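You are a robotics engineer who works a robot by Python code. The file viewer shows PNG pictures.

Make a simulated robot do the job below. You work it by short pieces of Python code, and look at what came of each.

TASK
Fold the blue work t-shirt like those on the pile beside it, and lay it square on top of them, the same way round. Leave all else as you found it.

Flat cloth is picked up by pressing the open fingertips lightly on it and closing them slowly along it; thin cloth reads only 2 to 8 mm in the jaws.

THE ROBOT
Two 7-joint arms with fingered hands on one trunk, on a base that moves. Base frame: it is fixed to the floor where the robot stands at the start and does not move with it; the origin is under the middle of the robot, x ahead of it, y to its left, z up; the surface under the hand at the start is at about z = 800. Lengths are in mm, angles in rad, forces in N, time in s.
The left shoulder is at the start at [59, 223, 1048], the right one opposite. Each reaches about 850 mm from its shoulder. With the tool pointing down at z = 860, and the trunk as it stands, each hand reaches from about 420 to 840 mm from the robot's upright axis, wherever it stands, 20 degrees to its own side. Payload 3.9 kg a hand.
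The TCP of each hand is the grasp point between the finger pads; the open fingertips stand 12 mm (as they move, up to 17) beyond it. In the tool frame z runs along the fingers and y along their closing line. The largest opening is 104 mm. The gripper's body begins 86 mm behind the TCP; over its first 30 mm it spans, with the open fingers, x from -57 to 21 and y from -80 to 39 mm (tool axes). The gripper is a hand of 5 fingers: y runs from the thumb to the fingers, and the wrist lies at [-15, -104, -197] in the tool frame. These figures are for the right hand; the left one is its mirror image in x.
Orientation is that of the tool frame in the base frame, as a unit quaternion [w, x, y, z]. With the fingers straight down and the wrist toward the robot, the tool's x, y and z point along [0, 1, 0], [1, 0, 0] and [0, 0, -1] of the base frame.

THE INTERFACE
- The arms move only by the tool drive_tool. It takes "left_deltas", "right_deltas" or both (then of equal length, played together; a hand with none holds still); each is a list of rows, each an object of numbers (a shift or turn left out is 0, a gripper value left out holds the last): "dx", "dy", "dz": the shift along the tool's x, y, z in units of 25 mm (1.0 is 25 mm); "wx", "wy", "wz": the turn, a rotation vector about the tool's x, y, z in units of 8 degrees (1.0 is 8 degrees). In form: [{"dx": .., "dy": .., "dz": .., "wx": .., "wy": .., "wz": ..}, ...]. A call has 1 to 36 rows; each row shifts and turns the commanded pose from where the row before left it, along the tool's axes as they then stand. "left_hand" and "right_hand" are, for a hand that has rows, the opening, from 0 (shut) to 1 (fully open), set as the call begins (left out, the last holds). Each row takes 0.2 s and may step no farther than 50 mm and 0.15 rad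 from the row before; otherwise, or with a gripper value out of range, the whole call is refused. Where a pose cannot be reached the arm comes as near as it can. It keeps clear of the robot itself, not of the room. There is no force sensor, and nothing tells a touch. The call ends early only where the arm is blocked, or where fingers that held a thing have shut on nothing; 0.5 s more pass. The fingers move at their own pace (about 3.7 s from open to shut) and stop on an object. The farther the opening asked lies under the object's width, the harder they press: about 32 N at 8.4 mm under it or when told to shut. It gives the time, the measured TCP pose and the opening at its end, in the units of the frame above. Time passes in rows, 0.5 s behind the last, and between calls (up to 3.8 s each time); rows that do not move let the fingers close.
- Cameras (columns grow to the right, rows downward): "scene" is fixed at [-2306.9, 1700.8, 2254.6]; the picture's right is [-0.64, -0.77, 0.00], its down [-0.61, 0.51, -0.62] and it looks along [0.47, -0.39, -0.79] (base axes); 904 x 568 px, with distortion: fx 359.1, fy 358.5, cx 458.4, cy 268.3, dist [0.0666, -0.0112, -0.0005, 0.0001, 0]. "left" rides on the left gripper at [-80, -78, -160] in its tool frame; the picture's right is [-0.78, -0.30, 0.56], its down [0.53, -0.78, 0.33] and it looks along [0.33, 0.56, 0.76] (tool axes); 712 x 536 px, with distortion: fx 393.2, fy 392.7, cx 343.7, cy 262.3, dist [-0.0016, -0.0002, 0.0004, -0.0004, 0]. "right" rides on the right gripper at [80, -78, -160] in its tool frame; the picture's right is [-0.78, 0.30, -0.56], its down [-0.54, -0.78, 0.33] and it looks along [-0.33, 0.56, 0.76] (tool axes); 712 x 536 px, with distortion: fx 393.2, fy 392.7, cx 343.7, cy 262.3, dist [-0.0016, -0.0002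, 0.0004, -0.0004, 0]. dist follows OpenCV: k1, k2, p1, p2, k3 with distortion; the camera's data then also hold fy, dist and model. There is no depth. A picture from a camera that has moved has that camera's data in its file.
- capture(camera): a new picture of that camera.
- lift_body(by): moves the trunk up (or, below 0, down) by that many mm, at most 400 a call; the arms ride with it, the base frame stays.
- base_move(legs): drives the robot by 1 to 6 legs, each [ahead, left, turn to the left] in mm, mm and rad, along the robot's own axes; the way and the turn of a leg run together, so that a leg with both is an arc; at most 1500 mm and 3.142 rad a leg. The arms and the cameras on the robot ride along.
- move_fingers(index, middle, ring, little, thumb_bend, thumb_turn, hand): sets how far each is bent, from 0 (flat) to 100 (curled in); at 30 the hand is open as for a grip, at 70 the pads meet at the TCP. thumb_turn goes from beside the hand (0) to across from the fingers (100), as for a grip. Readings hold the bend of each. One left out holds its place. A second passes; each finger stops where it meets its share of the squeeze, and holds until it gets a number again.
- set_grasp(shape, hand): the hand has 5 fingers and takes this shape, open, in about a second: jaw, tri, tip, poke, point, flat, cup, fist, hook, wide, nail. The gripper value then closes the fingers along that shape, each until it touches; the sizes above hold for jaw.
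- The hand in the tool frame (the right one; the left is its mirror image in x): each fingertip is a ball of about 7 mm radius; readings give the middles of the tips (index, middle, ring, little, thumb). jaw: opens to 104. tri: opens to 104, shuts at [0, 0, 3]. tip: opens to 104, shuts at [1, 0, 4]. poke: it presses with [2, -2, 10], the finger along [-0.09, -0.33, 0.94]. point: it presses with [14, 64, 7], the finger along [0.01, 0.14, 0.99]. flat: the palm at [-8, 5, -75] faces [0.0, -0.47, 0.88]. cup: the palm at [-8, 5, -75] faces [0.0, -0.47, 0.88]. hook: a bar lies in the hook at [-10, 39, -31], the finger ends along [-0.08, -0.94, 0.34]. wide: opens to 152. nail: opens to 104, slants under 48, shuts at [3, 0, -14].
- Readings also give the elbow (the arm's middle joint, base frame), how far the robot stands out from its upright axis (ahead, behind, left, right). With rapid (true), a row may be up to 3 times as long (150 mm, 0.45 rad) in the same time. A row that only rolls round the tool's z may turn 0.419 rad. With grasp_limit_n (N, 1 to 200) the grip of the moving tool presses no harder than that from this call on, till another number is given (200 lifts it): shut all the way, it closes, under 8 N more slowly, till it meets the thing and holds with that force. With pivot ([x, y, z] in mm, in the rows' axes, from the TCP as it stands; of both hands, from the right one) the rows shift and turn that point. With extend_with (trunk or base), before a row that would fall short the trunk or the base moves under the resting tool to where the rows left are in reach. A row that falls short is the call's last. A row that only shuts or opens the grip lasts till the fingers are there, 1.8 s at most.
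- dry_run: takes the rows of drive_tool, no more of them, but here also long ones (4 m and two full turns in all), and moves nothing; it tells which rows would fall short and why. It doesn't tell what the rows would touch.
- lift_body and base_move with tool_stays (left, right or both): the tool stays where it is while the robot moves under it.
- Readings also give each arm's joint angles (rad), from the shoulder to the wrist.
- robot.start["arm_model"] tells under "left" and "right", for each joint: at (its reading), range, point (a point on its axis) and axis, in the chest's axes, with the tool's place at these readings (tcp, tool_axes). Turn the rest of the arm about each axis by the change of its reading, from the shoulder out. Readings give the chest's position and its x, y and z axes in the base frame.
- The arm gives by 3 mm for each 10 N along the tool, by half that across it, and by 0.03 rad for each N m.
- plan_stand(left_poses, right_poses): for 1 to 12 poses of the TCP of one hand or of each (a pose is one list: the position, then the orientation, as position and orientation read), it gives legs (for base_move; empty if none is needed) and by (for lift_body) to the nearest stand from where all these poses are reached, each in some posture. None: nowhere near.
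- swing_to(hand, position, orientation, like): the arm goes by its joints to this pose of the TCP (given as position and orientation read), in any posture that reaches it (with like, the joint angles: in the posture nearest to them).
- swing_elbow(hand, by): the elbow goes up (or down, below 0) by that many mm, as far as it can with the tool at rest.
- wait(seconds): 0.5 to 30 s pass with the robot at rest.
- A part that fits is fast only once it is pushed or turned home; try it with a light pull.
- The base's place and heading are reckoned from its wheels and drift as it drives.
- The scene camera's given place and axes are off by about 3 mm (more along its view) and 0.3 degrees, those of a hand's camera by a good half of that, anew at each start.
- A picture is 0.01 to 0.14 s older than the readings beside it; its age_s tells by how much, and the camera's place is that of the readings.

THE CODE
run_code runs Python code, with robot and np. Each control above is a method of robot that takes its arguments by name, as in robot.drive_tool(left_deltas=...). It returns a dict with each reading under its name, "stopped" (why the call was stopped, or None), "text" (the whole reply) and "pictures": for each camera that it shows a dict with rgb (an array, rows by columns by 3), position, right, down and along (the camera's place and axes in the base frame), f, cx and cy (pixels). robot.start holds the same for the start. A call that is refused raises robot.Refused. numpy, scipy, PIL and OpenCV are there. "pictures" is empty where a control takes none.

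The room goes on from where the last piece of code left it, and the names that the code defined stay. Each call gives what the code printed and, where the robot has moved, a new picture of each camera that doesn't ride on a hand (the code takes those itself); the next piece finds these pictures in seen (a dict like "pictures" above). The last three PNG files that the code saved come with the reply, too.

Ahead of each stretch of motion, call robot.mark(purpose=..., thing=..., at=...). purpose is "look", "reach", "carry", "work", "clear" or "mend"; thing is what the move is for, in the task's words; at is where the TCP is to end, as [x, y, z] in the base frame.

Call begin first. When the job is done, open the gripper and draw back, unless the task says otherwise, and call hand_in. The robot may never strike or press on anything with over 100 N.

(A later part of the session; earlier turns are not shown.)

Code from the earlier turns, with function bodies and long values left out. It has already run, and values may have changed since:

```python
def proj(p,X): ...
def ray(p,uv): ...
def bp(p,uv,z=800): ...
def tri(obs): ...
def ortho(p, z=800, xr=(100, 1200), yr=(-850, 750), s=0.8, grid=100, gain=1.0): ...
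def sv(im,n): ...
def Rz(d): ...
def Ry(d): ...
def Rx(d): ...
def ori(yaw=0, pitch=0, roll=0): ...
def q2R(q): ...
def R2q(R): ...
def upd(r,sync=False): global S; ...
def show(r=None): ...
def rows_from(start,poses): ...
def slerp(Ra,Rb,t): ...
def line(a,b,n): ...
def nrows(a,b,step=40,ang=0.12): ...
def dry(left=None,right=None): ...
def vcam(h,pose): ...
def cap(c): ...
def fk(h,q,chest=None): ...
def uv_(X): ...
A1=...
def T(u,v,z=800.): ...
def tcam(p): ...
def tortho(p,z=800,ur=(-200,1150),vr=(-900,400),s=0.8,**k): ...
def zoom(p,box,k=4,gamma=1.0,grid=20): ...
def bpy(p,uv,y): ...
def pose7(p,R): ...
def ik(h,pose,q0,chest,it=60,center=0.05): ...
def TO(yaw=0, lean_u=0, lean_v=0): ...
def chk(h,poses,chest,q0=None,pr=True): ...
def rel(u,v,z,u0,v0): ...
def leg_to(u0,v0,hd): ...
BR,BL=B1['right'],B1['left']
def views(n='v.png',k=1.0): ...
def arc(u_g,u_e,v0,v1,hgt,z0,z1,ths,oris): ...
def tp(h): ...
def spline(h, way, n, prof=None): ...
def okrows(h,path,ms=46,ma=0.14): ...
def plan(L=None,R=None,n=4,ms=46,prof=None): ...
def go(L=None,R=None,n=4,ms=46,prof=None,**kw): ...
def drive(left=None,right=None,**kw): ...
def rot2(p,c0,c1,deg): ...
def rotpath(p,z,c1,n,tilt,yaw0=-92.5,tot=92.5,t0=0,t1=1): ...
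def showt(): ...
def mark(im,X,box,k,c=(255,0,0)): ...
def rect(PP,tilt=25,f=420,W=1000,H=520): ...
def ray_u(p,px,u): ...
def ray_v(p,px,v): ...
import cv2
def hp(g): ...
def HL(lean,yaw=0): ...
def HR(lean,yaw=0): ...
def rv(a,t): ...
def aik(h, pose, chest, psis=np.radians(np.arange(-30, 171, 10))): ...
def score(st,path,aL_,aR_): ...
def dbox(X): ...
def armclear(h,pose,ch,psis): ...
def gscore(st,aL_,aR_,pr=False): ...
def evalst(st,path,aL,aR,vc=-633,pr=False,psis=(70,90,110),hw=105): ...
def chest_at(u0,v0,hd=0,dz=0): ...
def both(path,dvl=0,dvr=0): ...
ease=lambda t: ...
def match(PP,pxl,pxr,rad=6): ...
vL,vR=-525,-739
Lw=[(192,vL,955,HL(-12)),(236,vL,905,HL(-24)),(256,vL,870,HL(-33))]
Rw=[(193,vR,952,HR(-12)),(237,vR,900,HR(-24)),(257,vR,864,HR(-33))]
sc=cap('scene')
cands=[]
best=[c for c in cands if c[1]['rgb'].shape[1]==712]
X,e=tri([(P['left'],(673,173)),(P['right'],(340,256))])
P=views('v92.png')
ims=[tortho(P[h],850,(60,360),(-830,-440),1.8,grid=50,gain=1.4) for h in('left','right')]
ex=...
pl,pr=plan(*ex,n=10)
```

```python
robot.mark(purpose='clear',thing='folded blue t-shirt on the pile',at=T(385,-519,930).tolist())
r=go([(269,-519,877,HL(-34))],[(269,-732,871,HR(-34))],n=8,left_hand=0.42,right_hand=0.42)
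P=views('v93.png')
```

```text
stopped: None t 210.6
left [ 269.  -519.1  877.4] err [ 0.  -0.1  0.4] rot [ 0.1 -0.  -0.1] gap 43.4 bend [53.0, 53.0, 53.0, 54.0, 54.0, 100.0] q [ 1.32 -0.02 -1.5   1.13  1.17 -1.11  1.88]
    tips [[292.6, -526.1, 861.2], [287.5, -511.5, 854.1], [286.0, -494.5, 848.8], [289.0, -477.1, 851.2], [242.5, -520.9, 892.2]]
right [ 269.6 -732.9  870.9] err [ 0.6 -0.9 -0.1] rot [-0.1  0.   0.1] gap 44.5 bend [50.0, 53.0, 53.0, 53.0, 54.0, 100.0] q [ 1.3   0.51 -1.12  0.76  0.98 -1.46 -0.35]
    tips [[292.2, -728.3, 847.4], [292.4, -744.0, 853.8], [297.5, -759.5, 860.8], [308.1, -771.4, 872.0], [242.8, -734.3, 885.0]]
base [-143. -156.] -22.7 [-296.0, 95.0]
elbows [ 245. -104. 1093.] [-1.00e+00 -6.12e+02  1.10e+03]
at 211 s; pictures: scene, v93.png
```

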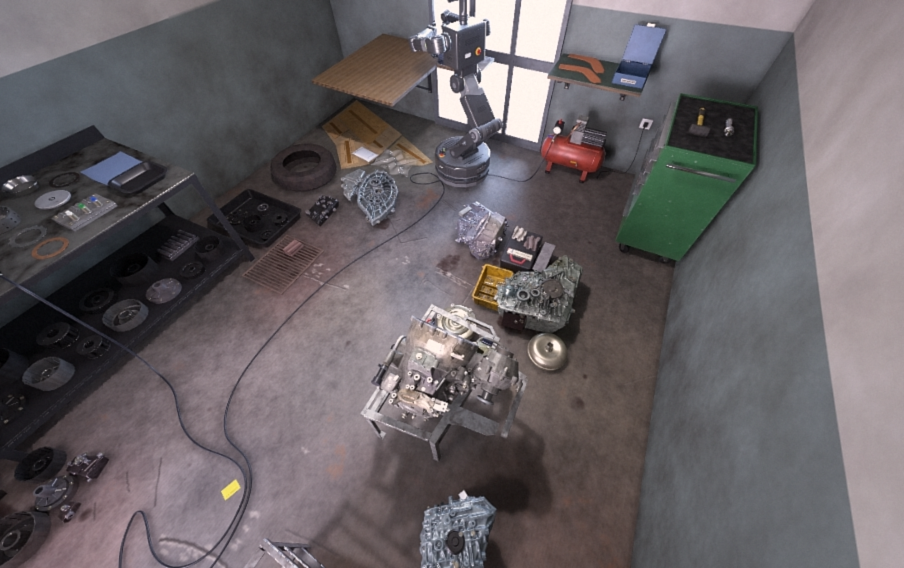

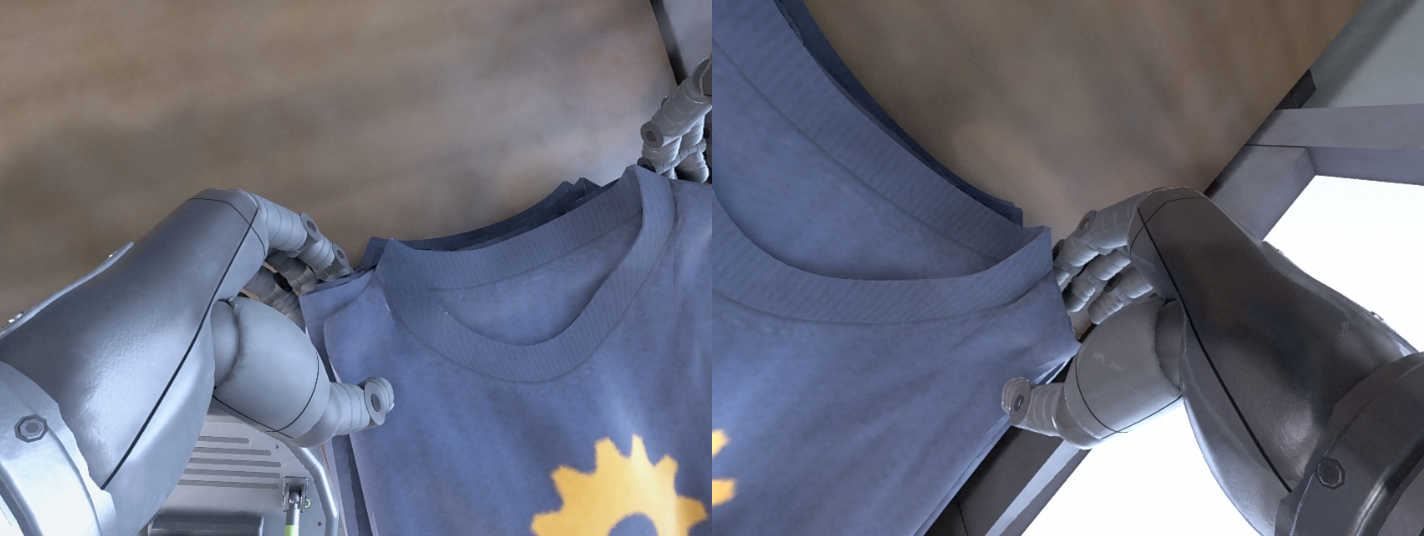

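```python
Lw=[(303,-518,883,HL(-28)),(342,-515,905,HL(-20)),(345,-505,975,HL(-18))]
Rw=[(303,-732,877,HR(-28)),(342,-728,900,HR(-20)),(345,-715,975,HR(-18))]
r=go(Lw,Rw,n=10)
P=views('v94.png')
ims=[tortho(P[h],850,(-80,360),(-830,-440),1.5,grid=50,gain=1.4) for h in('left','right')]
sv(np.hstack(ims),'o94.png')
```

```text
stopped: None t 213.2
left [ 345.1 -505.2  975.8] err [ 0.1 -0.2  0.8] rot [-0.1 -0.1 -0.1] gap 43.4 bend [53.0, 53.0, 53.0, 54.0, 54.0, 100.0] q [ 1.52  0.04 -1.49  1.19  1.08 -1.18  1.85]
    tips [[372.3, -512.2, 966.7], [369.3, -497.6, 958.5], [369.3, -480.7, 952.9], [371.6, -463.3, 956.0], [315.5, -506.9, 982.7]]
right [ 345.6 -715.5  974.4] err [ 0.6 -0.5 -0.6] rot [0.1 0.1 0.1] gap 43.4 bend [53.0, 53.0, 53.0, 53.0, 54.0, 100.0] q [ 1.45  0.49 -1.08  0.8   1.02 -1.39 -0.28]
    tips [[371.5, -710.2, 960.8], [372.1, -726.5, 964.2], [375.1, -742.0, 972.2], [382.2, -754.0, 985.9], [315.9, -716.9, 980.5]]
base [-143. -156.] -22.7 [-296.0, 95.0]
elbows [ 265.  -89. 1154.] [  13. -611. 1143.]
at 213 s; pictures: scene, v94.png, o94.png
```

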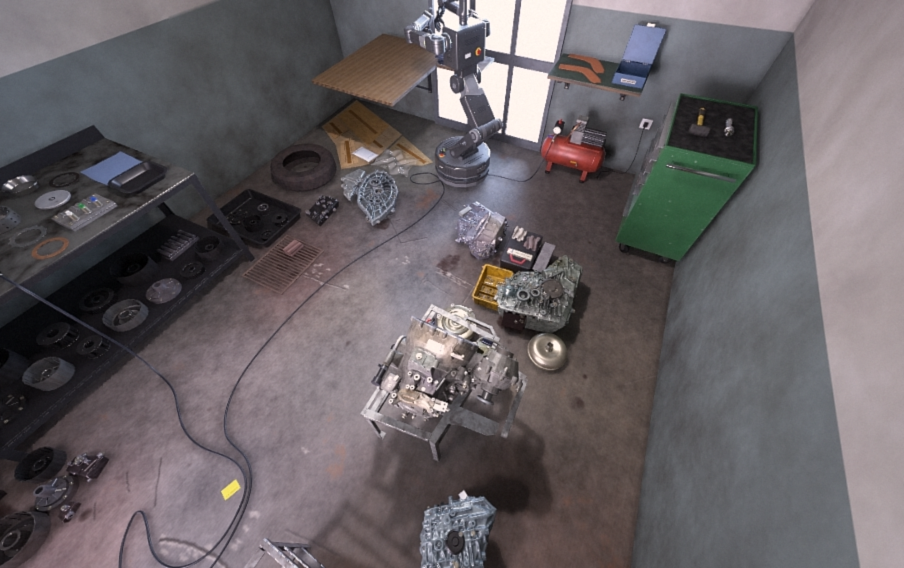

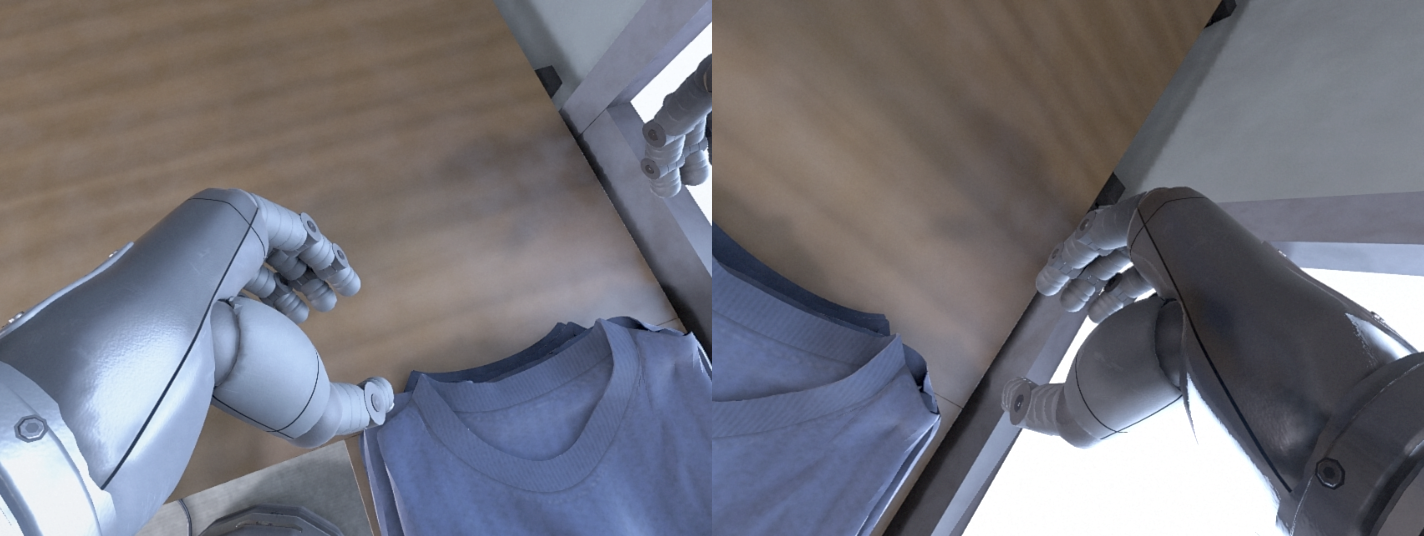

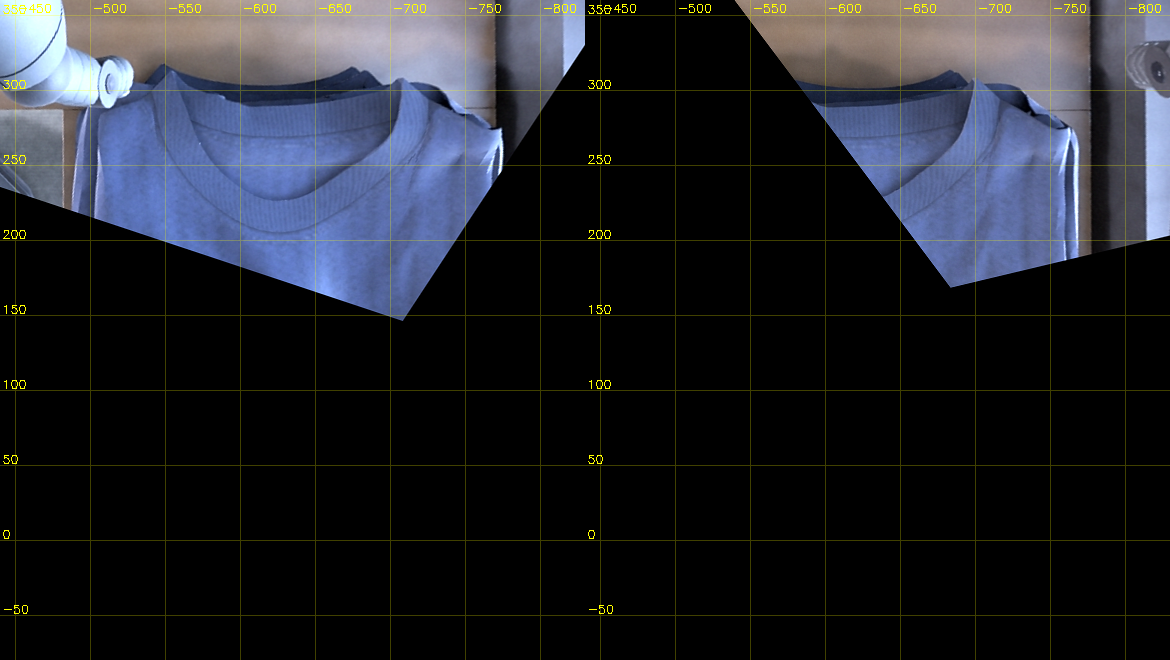

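```python
robot.mark(purpose='clear',thing='folded blue t-shirt on the pile',at=T(-45,-505,975).tolist())
r=robot.base_move(legs=[leg_to(-533,-156,-22.7)]);upd(r,True);showt()
P=views('v95.png')
ims=[tortho(P[h],850,(-120,360),(-830,-440),1.5,grid=50,gain=1.4) for h in('left','right')]
sv(np.hstack(ims),'o95.png')
sc=cap('scene');sv(zoom(sc,(420,20,520,90),12,0.8,20),'s95.png')
```

```text
stopped: None t 216.4
left [ -38.9 -506.4  975.3] err [0. 0. 0.] rot [0. 0. 0.] gap 43.4 bend [53.0, 53.0, 53.0, 54.0, 54.0, 100.0] q [ 1.52  0.04 -1.49  1.19  1.08 -1.18  1.85]
    tips [[-11.8, -513.5, 966.3], [-14.7, -499.0, 958.0], [-14.7, -482.0, 952.4], [-12.4, -464.6, 955.5], [-68.5, -508.1, 982.2]]
right [ -38.8 -717.2  973.8] err [0. 0. 0.] rot [0. 0. 0.] gap 43.4 bend [53.0, 53.0, 53.0, 53.0, 54.0, 100.0] q [ 1.45  0.49 -1.08  0.79  1.02 -1.39 -0.29]
    tips [[-12.9, -711.9, 960.1], [-12.3, -728.3, 963.4], [-9.4, -743.8, 971.5], [-2.3, -755.9, 985.1], [-68.5, -718.5, 980.0]]
base [-523. -159.] -22.4 [-295.0, 96.0]
elbows [-119.  -90. 1154.] [-371. -612. 1143.]
at 216 s; pictures: scene, v95.png, o95.png, s95.png
```

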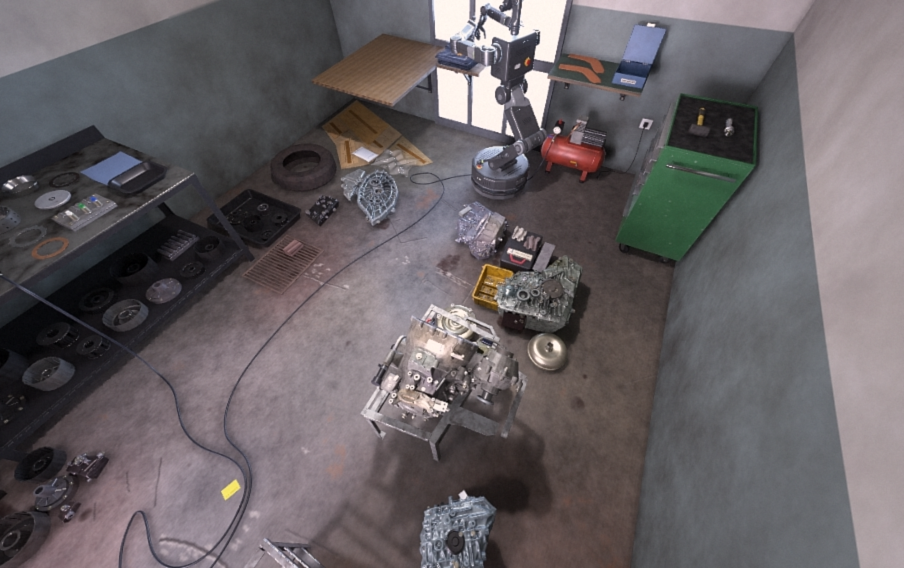

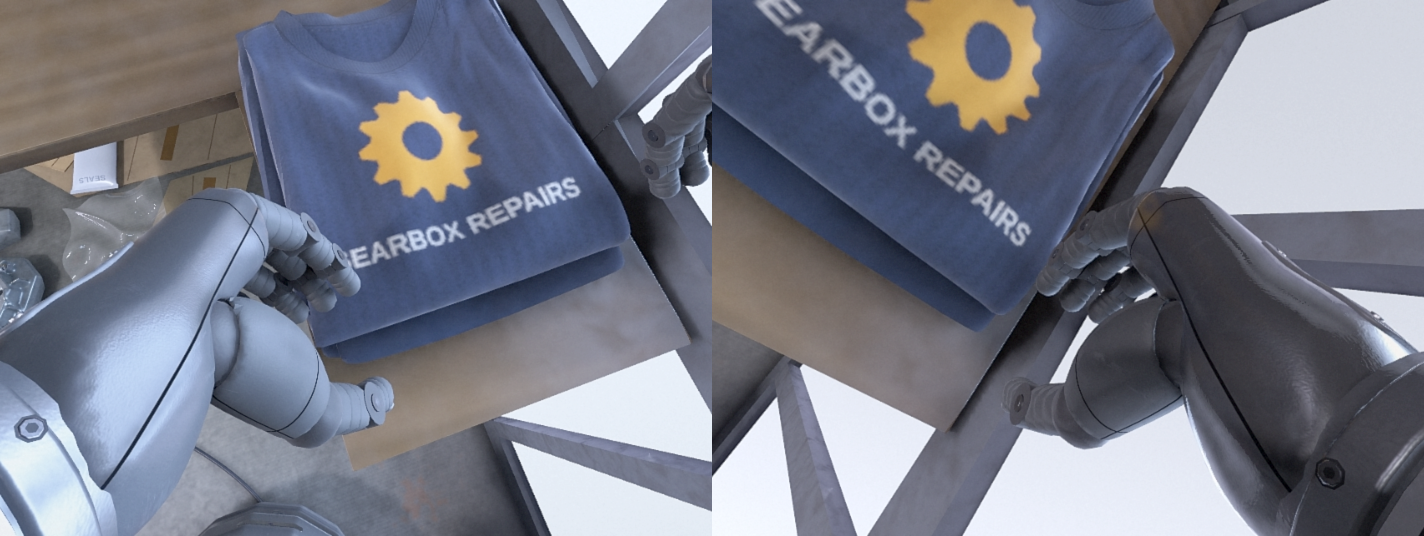

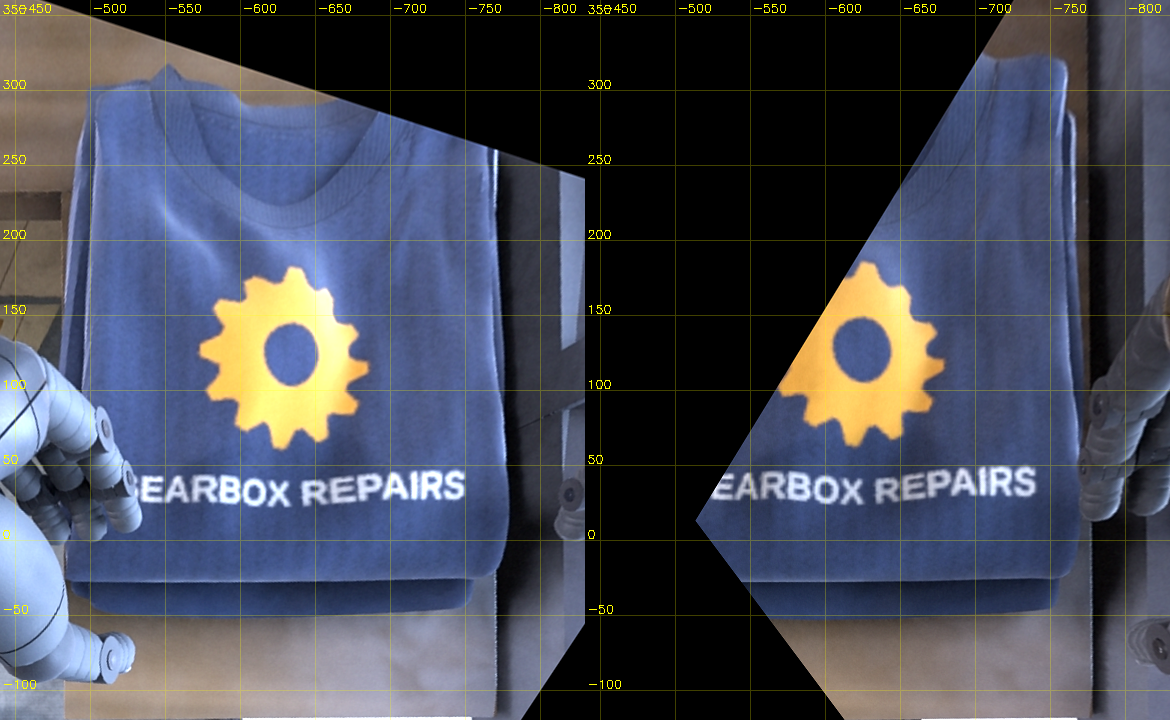

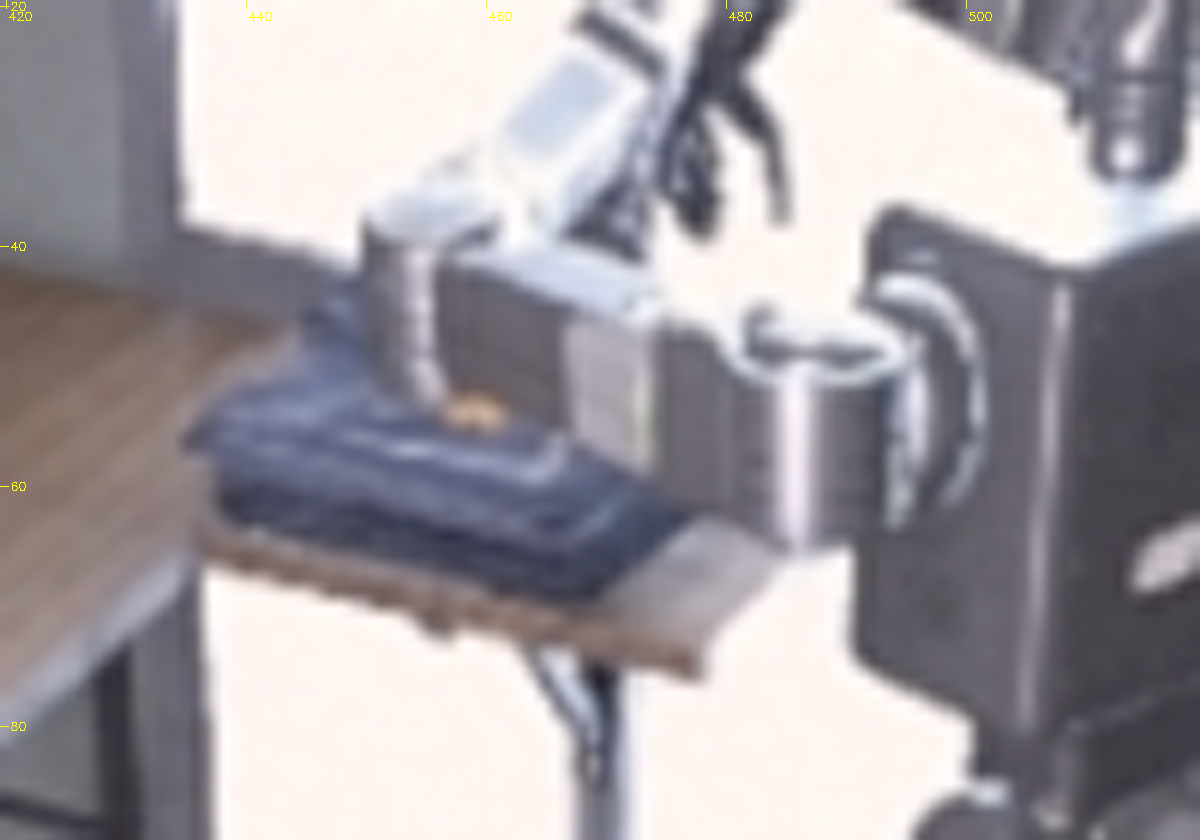

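```python
def sweep(PP,ur,vr,zs,s=1.0,win=21):
    best=None
    for z in zs:
        g=[]
        for h in('left','right'):
            im=tortho(PP[h],z,ur,vr,s,grid=0);m=(im.sum(2)>0).astype(np.float32)
            x=cv2.cvtColor(im,cv2.COLOR_RGB2GRAY).astype(np.float32);x=np.log(x+5)
            g.append((cv2.GaussianBlur(x,(0,0),1.2)-cv2.GaussianBlur(x,(0,0),5),cv2.erode(m,np.ones((15,15)))))
        a,b=g[0][0],g[1][0];B=lambda x:cv2.blur(x,(win,win))
        n=B(a*b)/np.sqrt(B(a*a)*B(b*b)+1e-12)*g[0][1]*g[1][1]
        if best is None: best=n.copy();bz=np.full(n.shape,float(z))
        else: k=n>best;best[k]=n[k];bz[k]=z
    return best,bz
ur,vr=(-80,340),(-800,-470)
n,bz=sweep(P,ur,vr,np.arange(810,895,1.5))
print('    ',*['%5d'%v for v in range(-500,-790,-25)])
for u in range(310,-60,-25):
    print('%4d'%u,*[('%5d'%bz[ur[1]-u,vr[1]-v] if n[ur[1]-u,vr[1]-v]>0.6 else '    .') for v in range(-500,-790,-25)])
for nm,a,b in [('fold corner R',(629,232),(287,314)),('pile corner R',(622,262),(268,330)),('gear centre',(422,140),(277,51)),('S',(574,186),(312,237))]:
    X,e=tri([(P['left'],a),(P['right'],b)]);print(nm,np.round(uv_(X)),np.round(e[0],1))
sv(zoom(P['right'],(330,0,520,200),5,0.6,20),'z95.png')
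```

```text
-500  -525  -550  -575  -600  -625  -650  -675  -700  -725  -750  -775
 310     .     .     .     .     .     .     .     .     .     .     .     .
 285     .     .     .     .     .     .     .     .     .     .     .     .
 260     .     .     .     .     .     .     .     .     .     .     .     .
 235     .     .     .     .     .     .     .   876   870     .     .     .
 210     .     .     .     .     .     .     .   810   867   883   861   832
 185     .     .     .     .     .     .   819   861   870   874   862   838
 160     .     .     .     .     .   852   867   846   870   876   864   841
 135     .     .     .     .   844   874   868   864   879   879     .   846
 110     .     .     .     .     .   877   871   867   876   880   822     .
  85     .     .     .   843   882   873   867   871   882   882     .     .
  60     .     .     .   844   877   873   870   847   852   885   879     .
  35     .     .     .   879   874   871   876   885   885   882   880     .
  10     .     .   865   880   873   874   877   883   873   873   868   837
 -15     .     .   835   843   846   847   846   847   850   853   844   832
 -40     .     .     .   853   853   846   849   861   832   831   834   831
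fold corner R [ -26. -741.  884.] [0.8 4.5]
pile corner R [ -41. -758.  841.] [0.2 1. ]
gear centre [ 109. -622.  877.] [-0.1  0.2]
S [  28. -724.  879.] [-0.1  0.2]
at 216 s; pictures: z95.png
```

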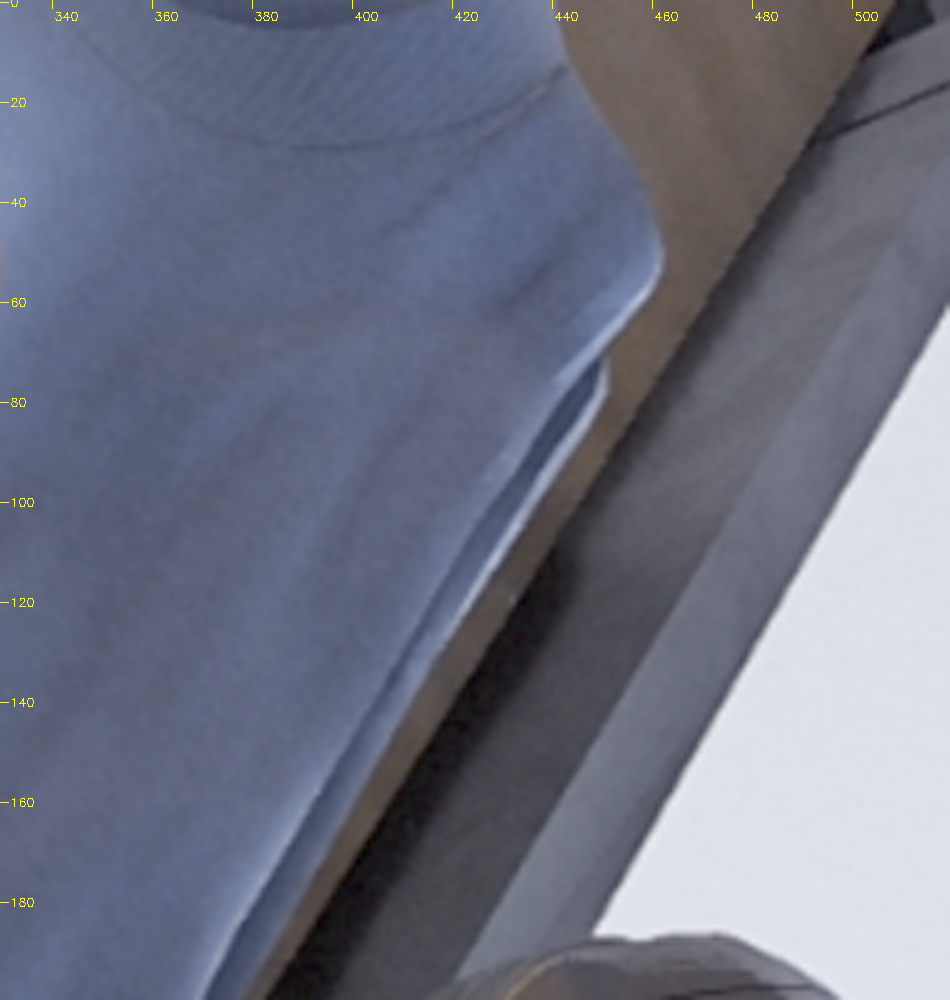

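```python
X,e=tri([(P['left'],(690,343)),(P['right'],(236,431))]);print('shelf corner',np.round(uv_(X)),np.round(e,1))
def gear(p):
    im=p['rgb'].astype(int);m=((im[...,0]-im[...,2])>45)&(im[...,0]>130)&(im[...,1]>90)
    m=m.astype(np.uint8);cs,hi=cv2.findContours(m,cv2.RETR_CCOMP,cv2.CHAIN_APPROX_NONE);out=[]
    for c,h in zip(cs,hi[0]):
        if h[3]>=0 and cv2.contourArea(c)>40:
            M=cv2.moments(c);out.append((M['m00'],M['m10']/M['m00'],M['m01']/M['m00']))
    return sorted(out,reverse=True)[:2]
for nm,p in cands: print(nm,np.round(gear(p),1))
for h in P: print(h,np.round(gear(P[h]),1))
sv(np.hstack([(255*(c[1]['rgb']/255.)**0.7).astype(np.uint8) for c in cands if c[0] in('A1','B1.right')]),'old.png')
```

```text
shelf corner [-126. -810.  801.] [[-0.6 -1.2]
 [-0.8  1.2]]
A1 [[619.  352.5 315.6]]
B1.left []
B1.right [[586.5 380.7 145.7]]
Traceback (most recent call last):
  File "code132", line 9, in <module>
    for nm,p in cands: print(nm,np.round(gear(p),1))
                                         ~~~~^^^
  File "code132", line 5, in gear
    for c,h in zip(cs,hi[0]):
                      ~~^^^
TypeError: 'NoneType' object is not subscriptable
at 216 s; pictures: none, as the robot has not moved
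```

```python
X,e=tri([(A1,(352.5,315.6)),(BR,(380.7,145.7))]);print('pile gear',np.round(uv_(X)),np.round(e,1))
sv(np.hstack([(255*(p['rgb']/255.)**0.7).astype(np.uint8) for p in (A1,BR)]),'old.png')
sv(zoom(P['left'],(220,0,660,380),3,0.6,40),'z95l.png')
```

```text
pile gear [ 118. -634.  831.] [[-0.1 -0.8]
 [ 0.5  0.7]]
at 216 s; pictures: old.png, z95l.png
```

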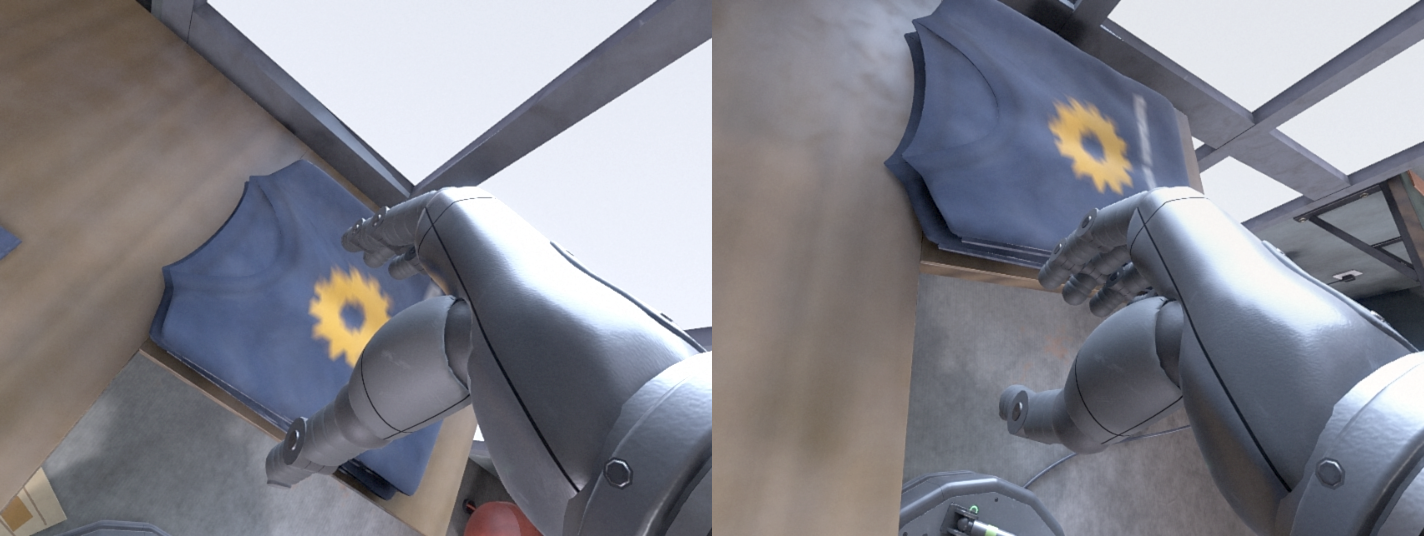

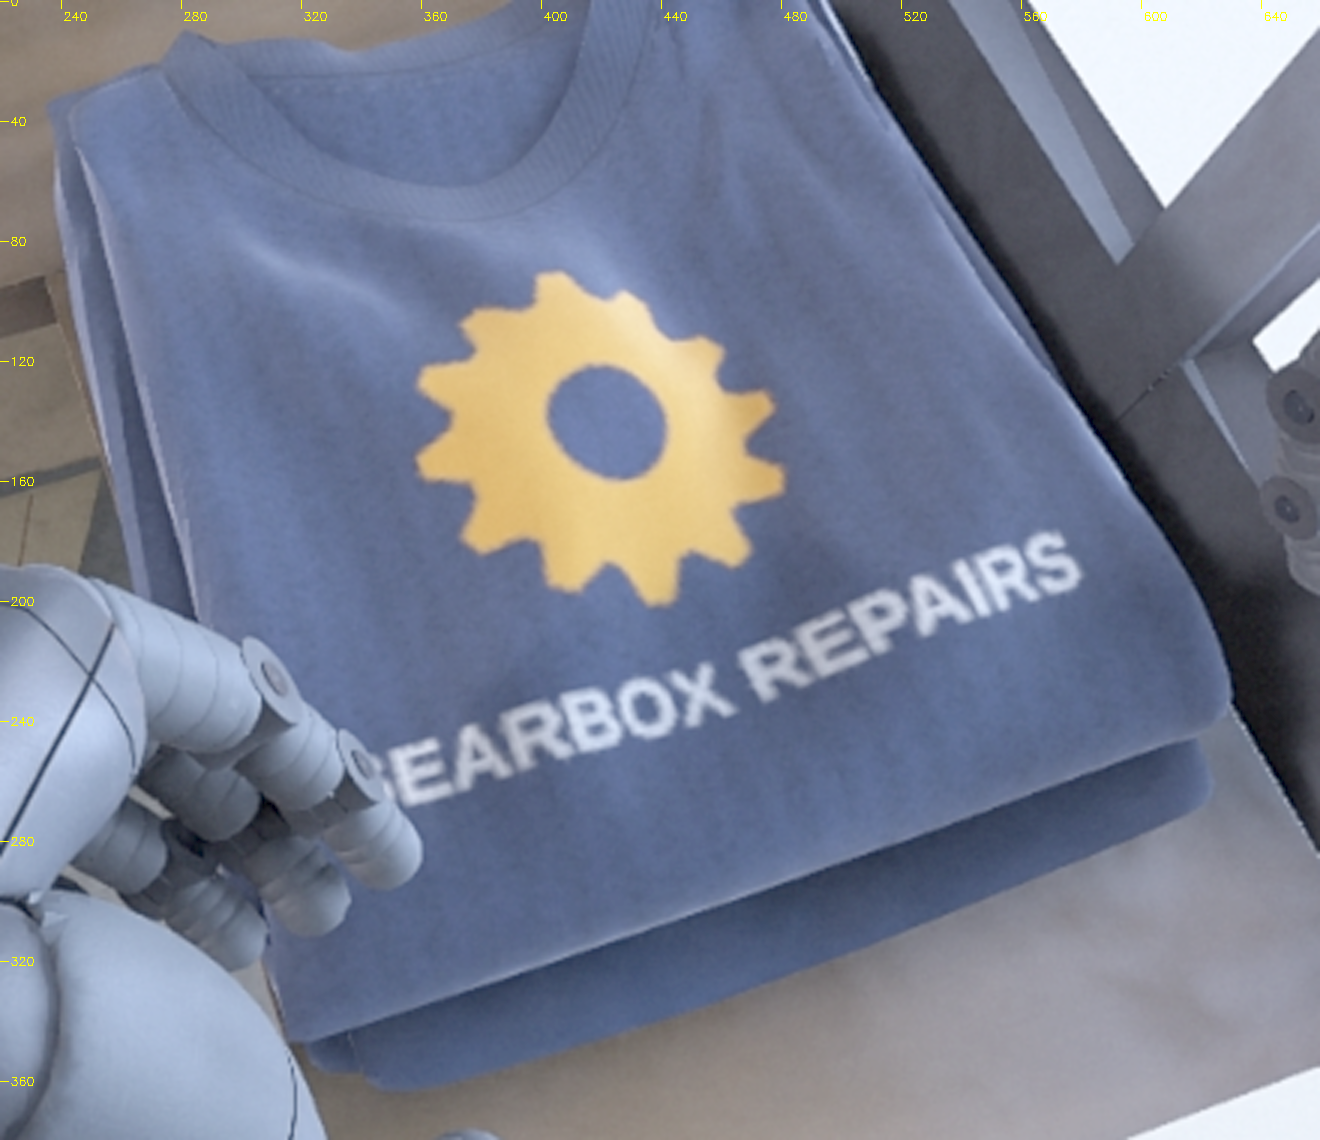

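```python
robot.mark(purpose='clear',thing='folded blue t-shirt on the pile',at=T(-100,-470,1070).tolist())
r=go([(-100,-470,1070,HL(-8))],[(-100,-680,1070,HR(-8))],n=9,left_hand=1,right_hand=1)
P=views('v96.png')
ims=[tortho(P[h],872,(-120,380),(-830,-440),1.5,grid=50,gain=1.4) for h in('left','right')]
sv(np.hstack(ims),'o96.png')
```

```text
stopped: None t 219.2
left [-100.4 -469.7 1070.5] err [-0.4  0.3  0.5] rot [-0.3  0.2  0.1] gap 96.7 bend [30.0, 30.0, 30.0, 30.0, 34.0, 98.0] q [ 1.69  0.13 -1.45  1.61  1.01 -1.44  2.1 ]
    tips [[-42.4, -476.0, 1062.8], [-43.3, -461.6, 1052.8], [-43.8, -444.9, 1048.7], [-44.8, -423.2, 1056.9], [-159.0, -470.2, 1077.7]]
right [-101.3 -678.3 1070.5] err [-1.3  1.7  0.5] rot [ 0.1 -0.2 -0. ] gap 98.8 bend [30.0, 30.0, 30.0, 30.0, 34.0, 97.0] q [ 1.43  0.78 -0.95  1.44  1.06 -1.55  0.  ]
    tips [[-44.7, -673.5, 1058.6], [-43.3, -690.3, 1061.8], [-40.9, -705.9, 1068.2], [-41.6, -714.4, 1092.2], [-161.0, -679.1, 1076.6]]
base [-523. -159.] -22.4 [-295.0, 96.0]
elbows [-108.  -63. 1209.] [-451. -665. 1147.]
at 219 s; pictures: scene, v96.png, o96.png
```

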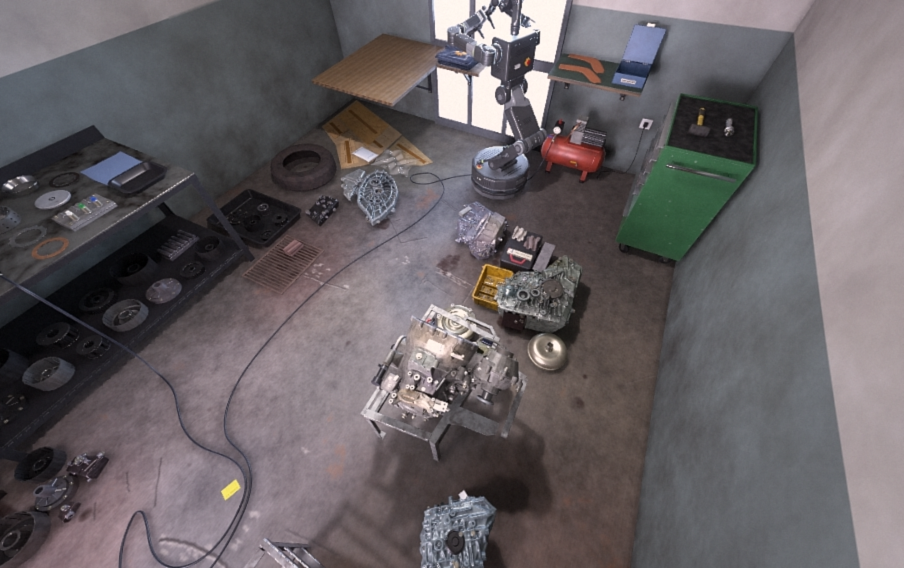

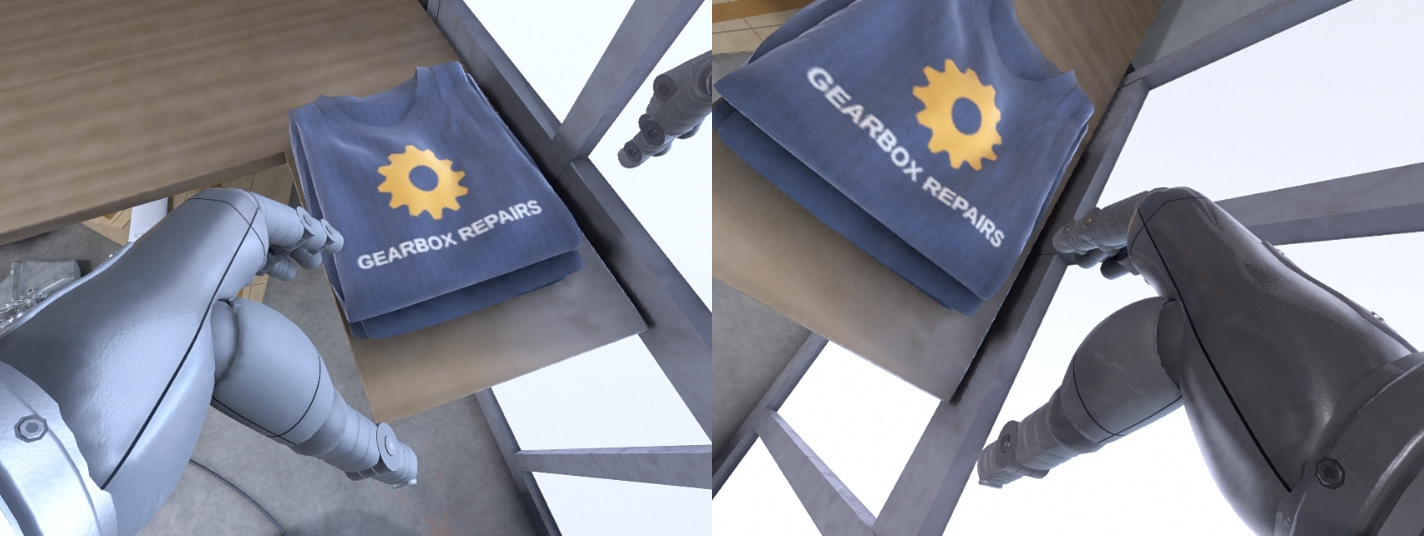

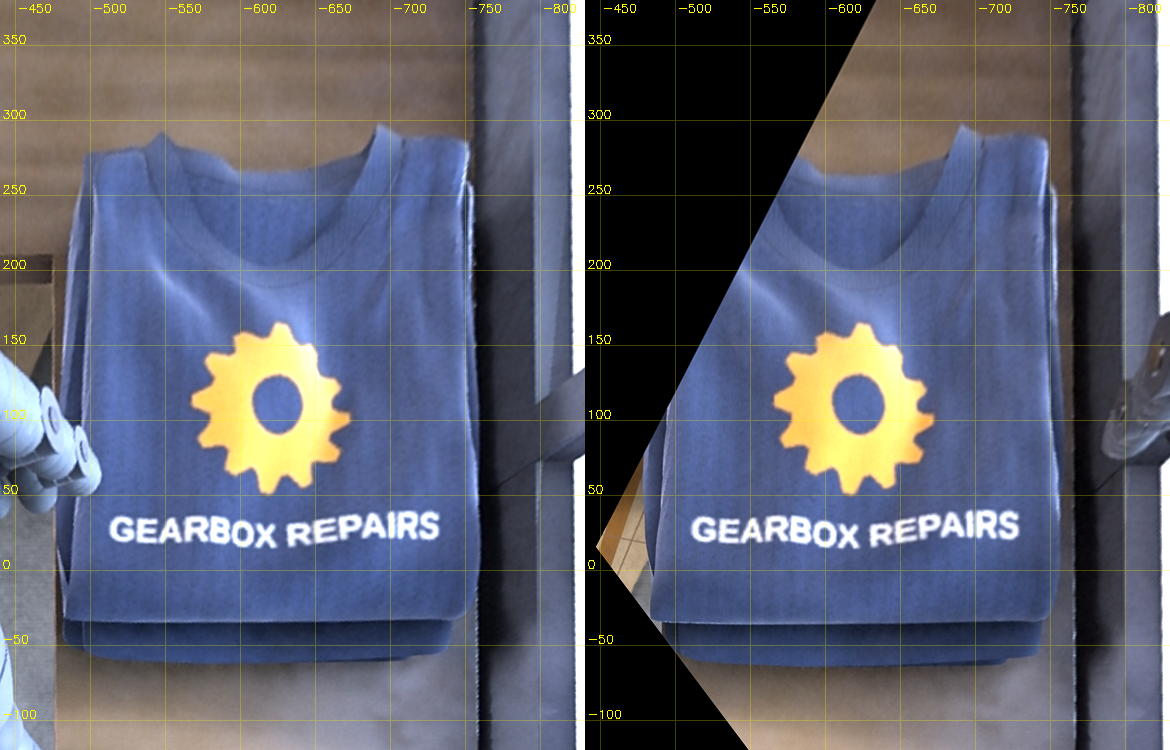

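Request:
hand_in()

```text
Handed in.
```

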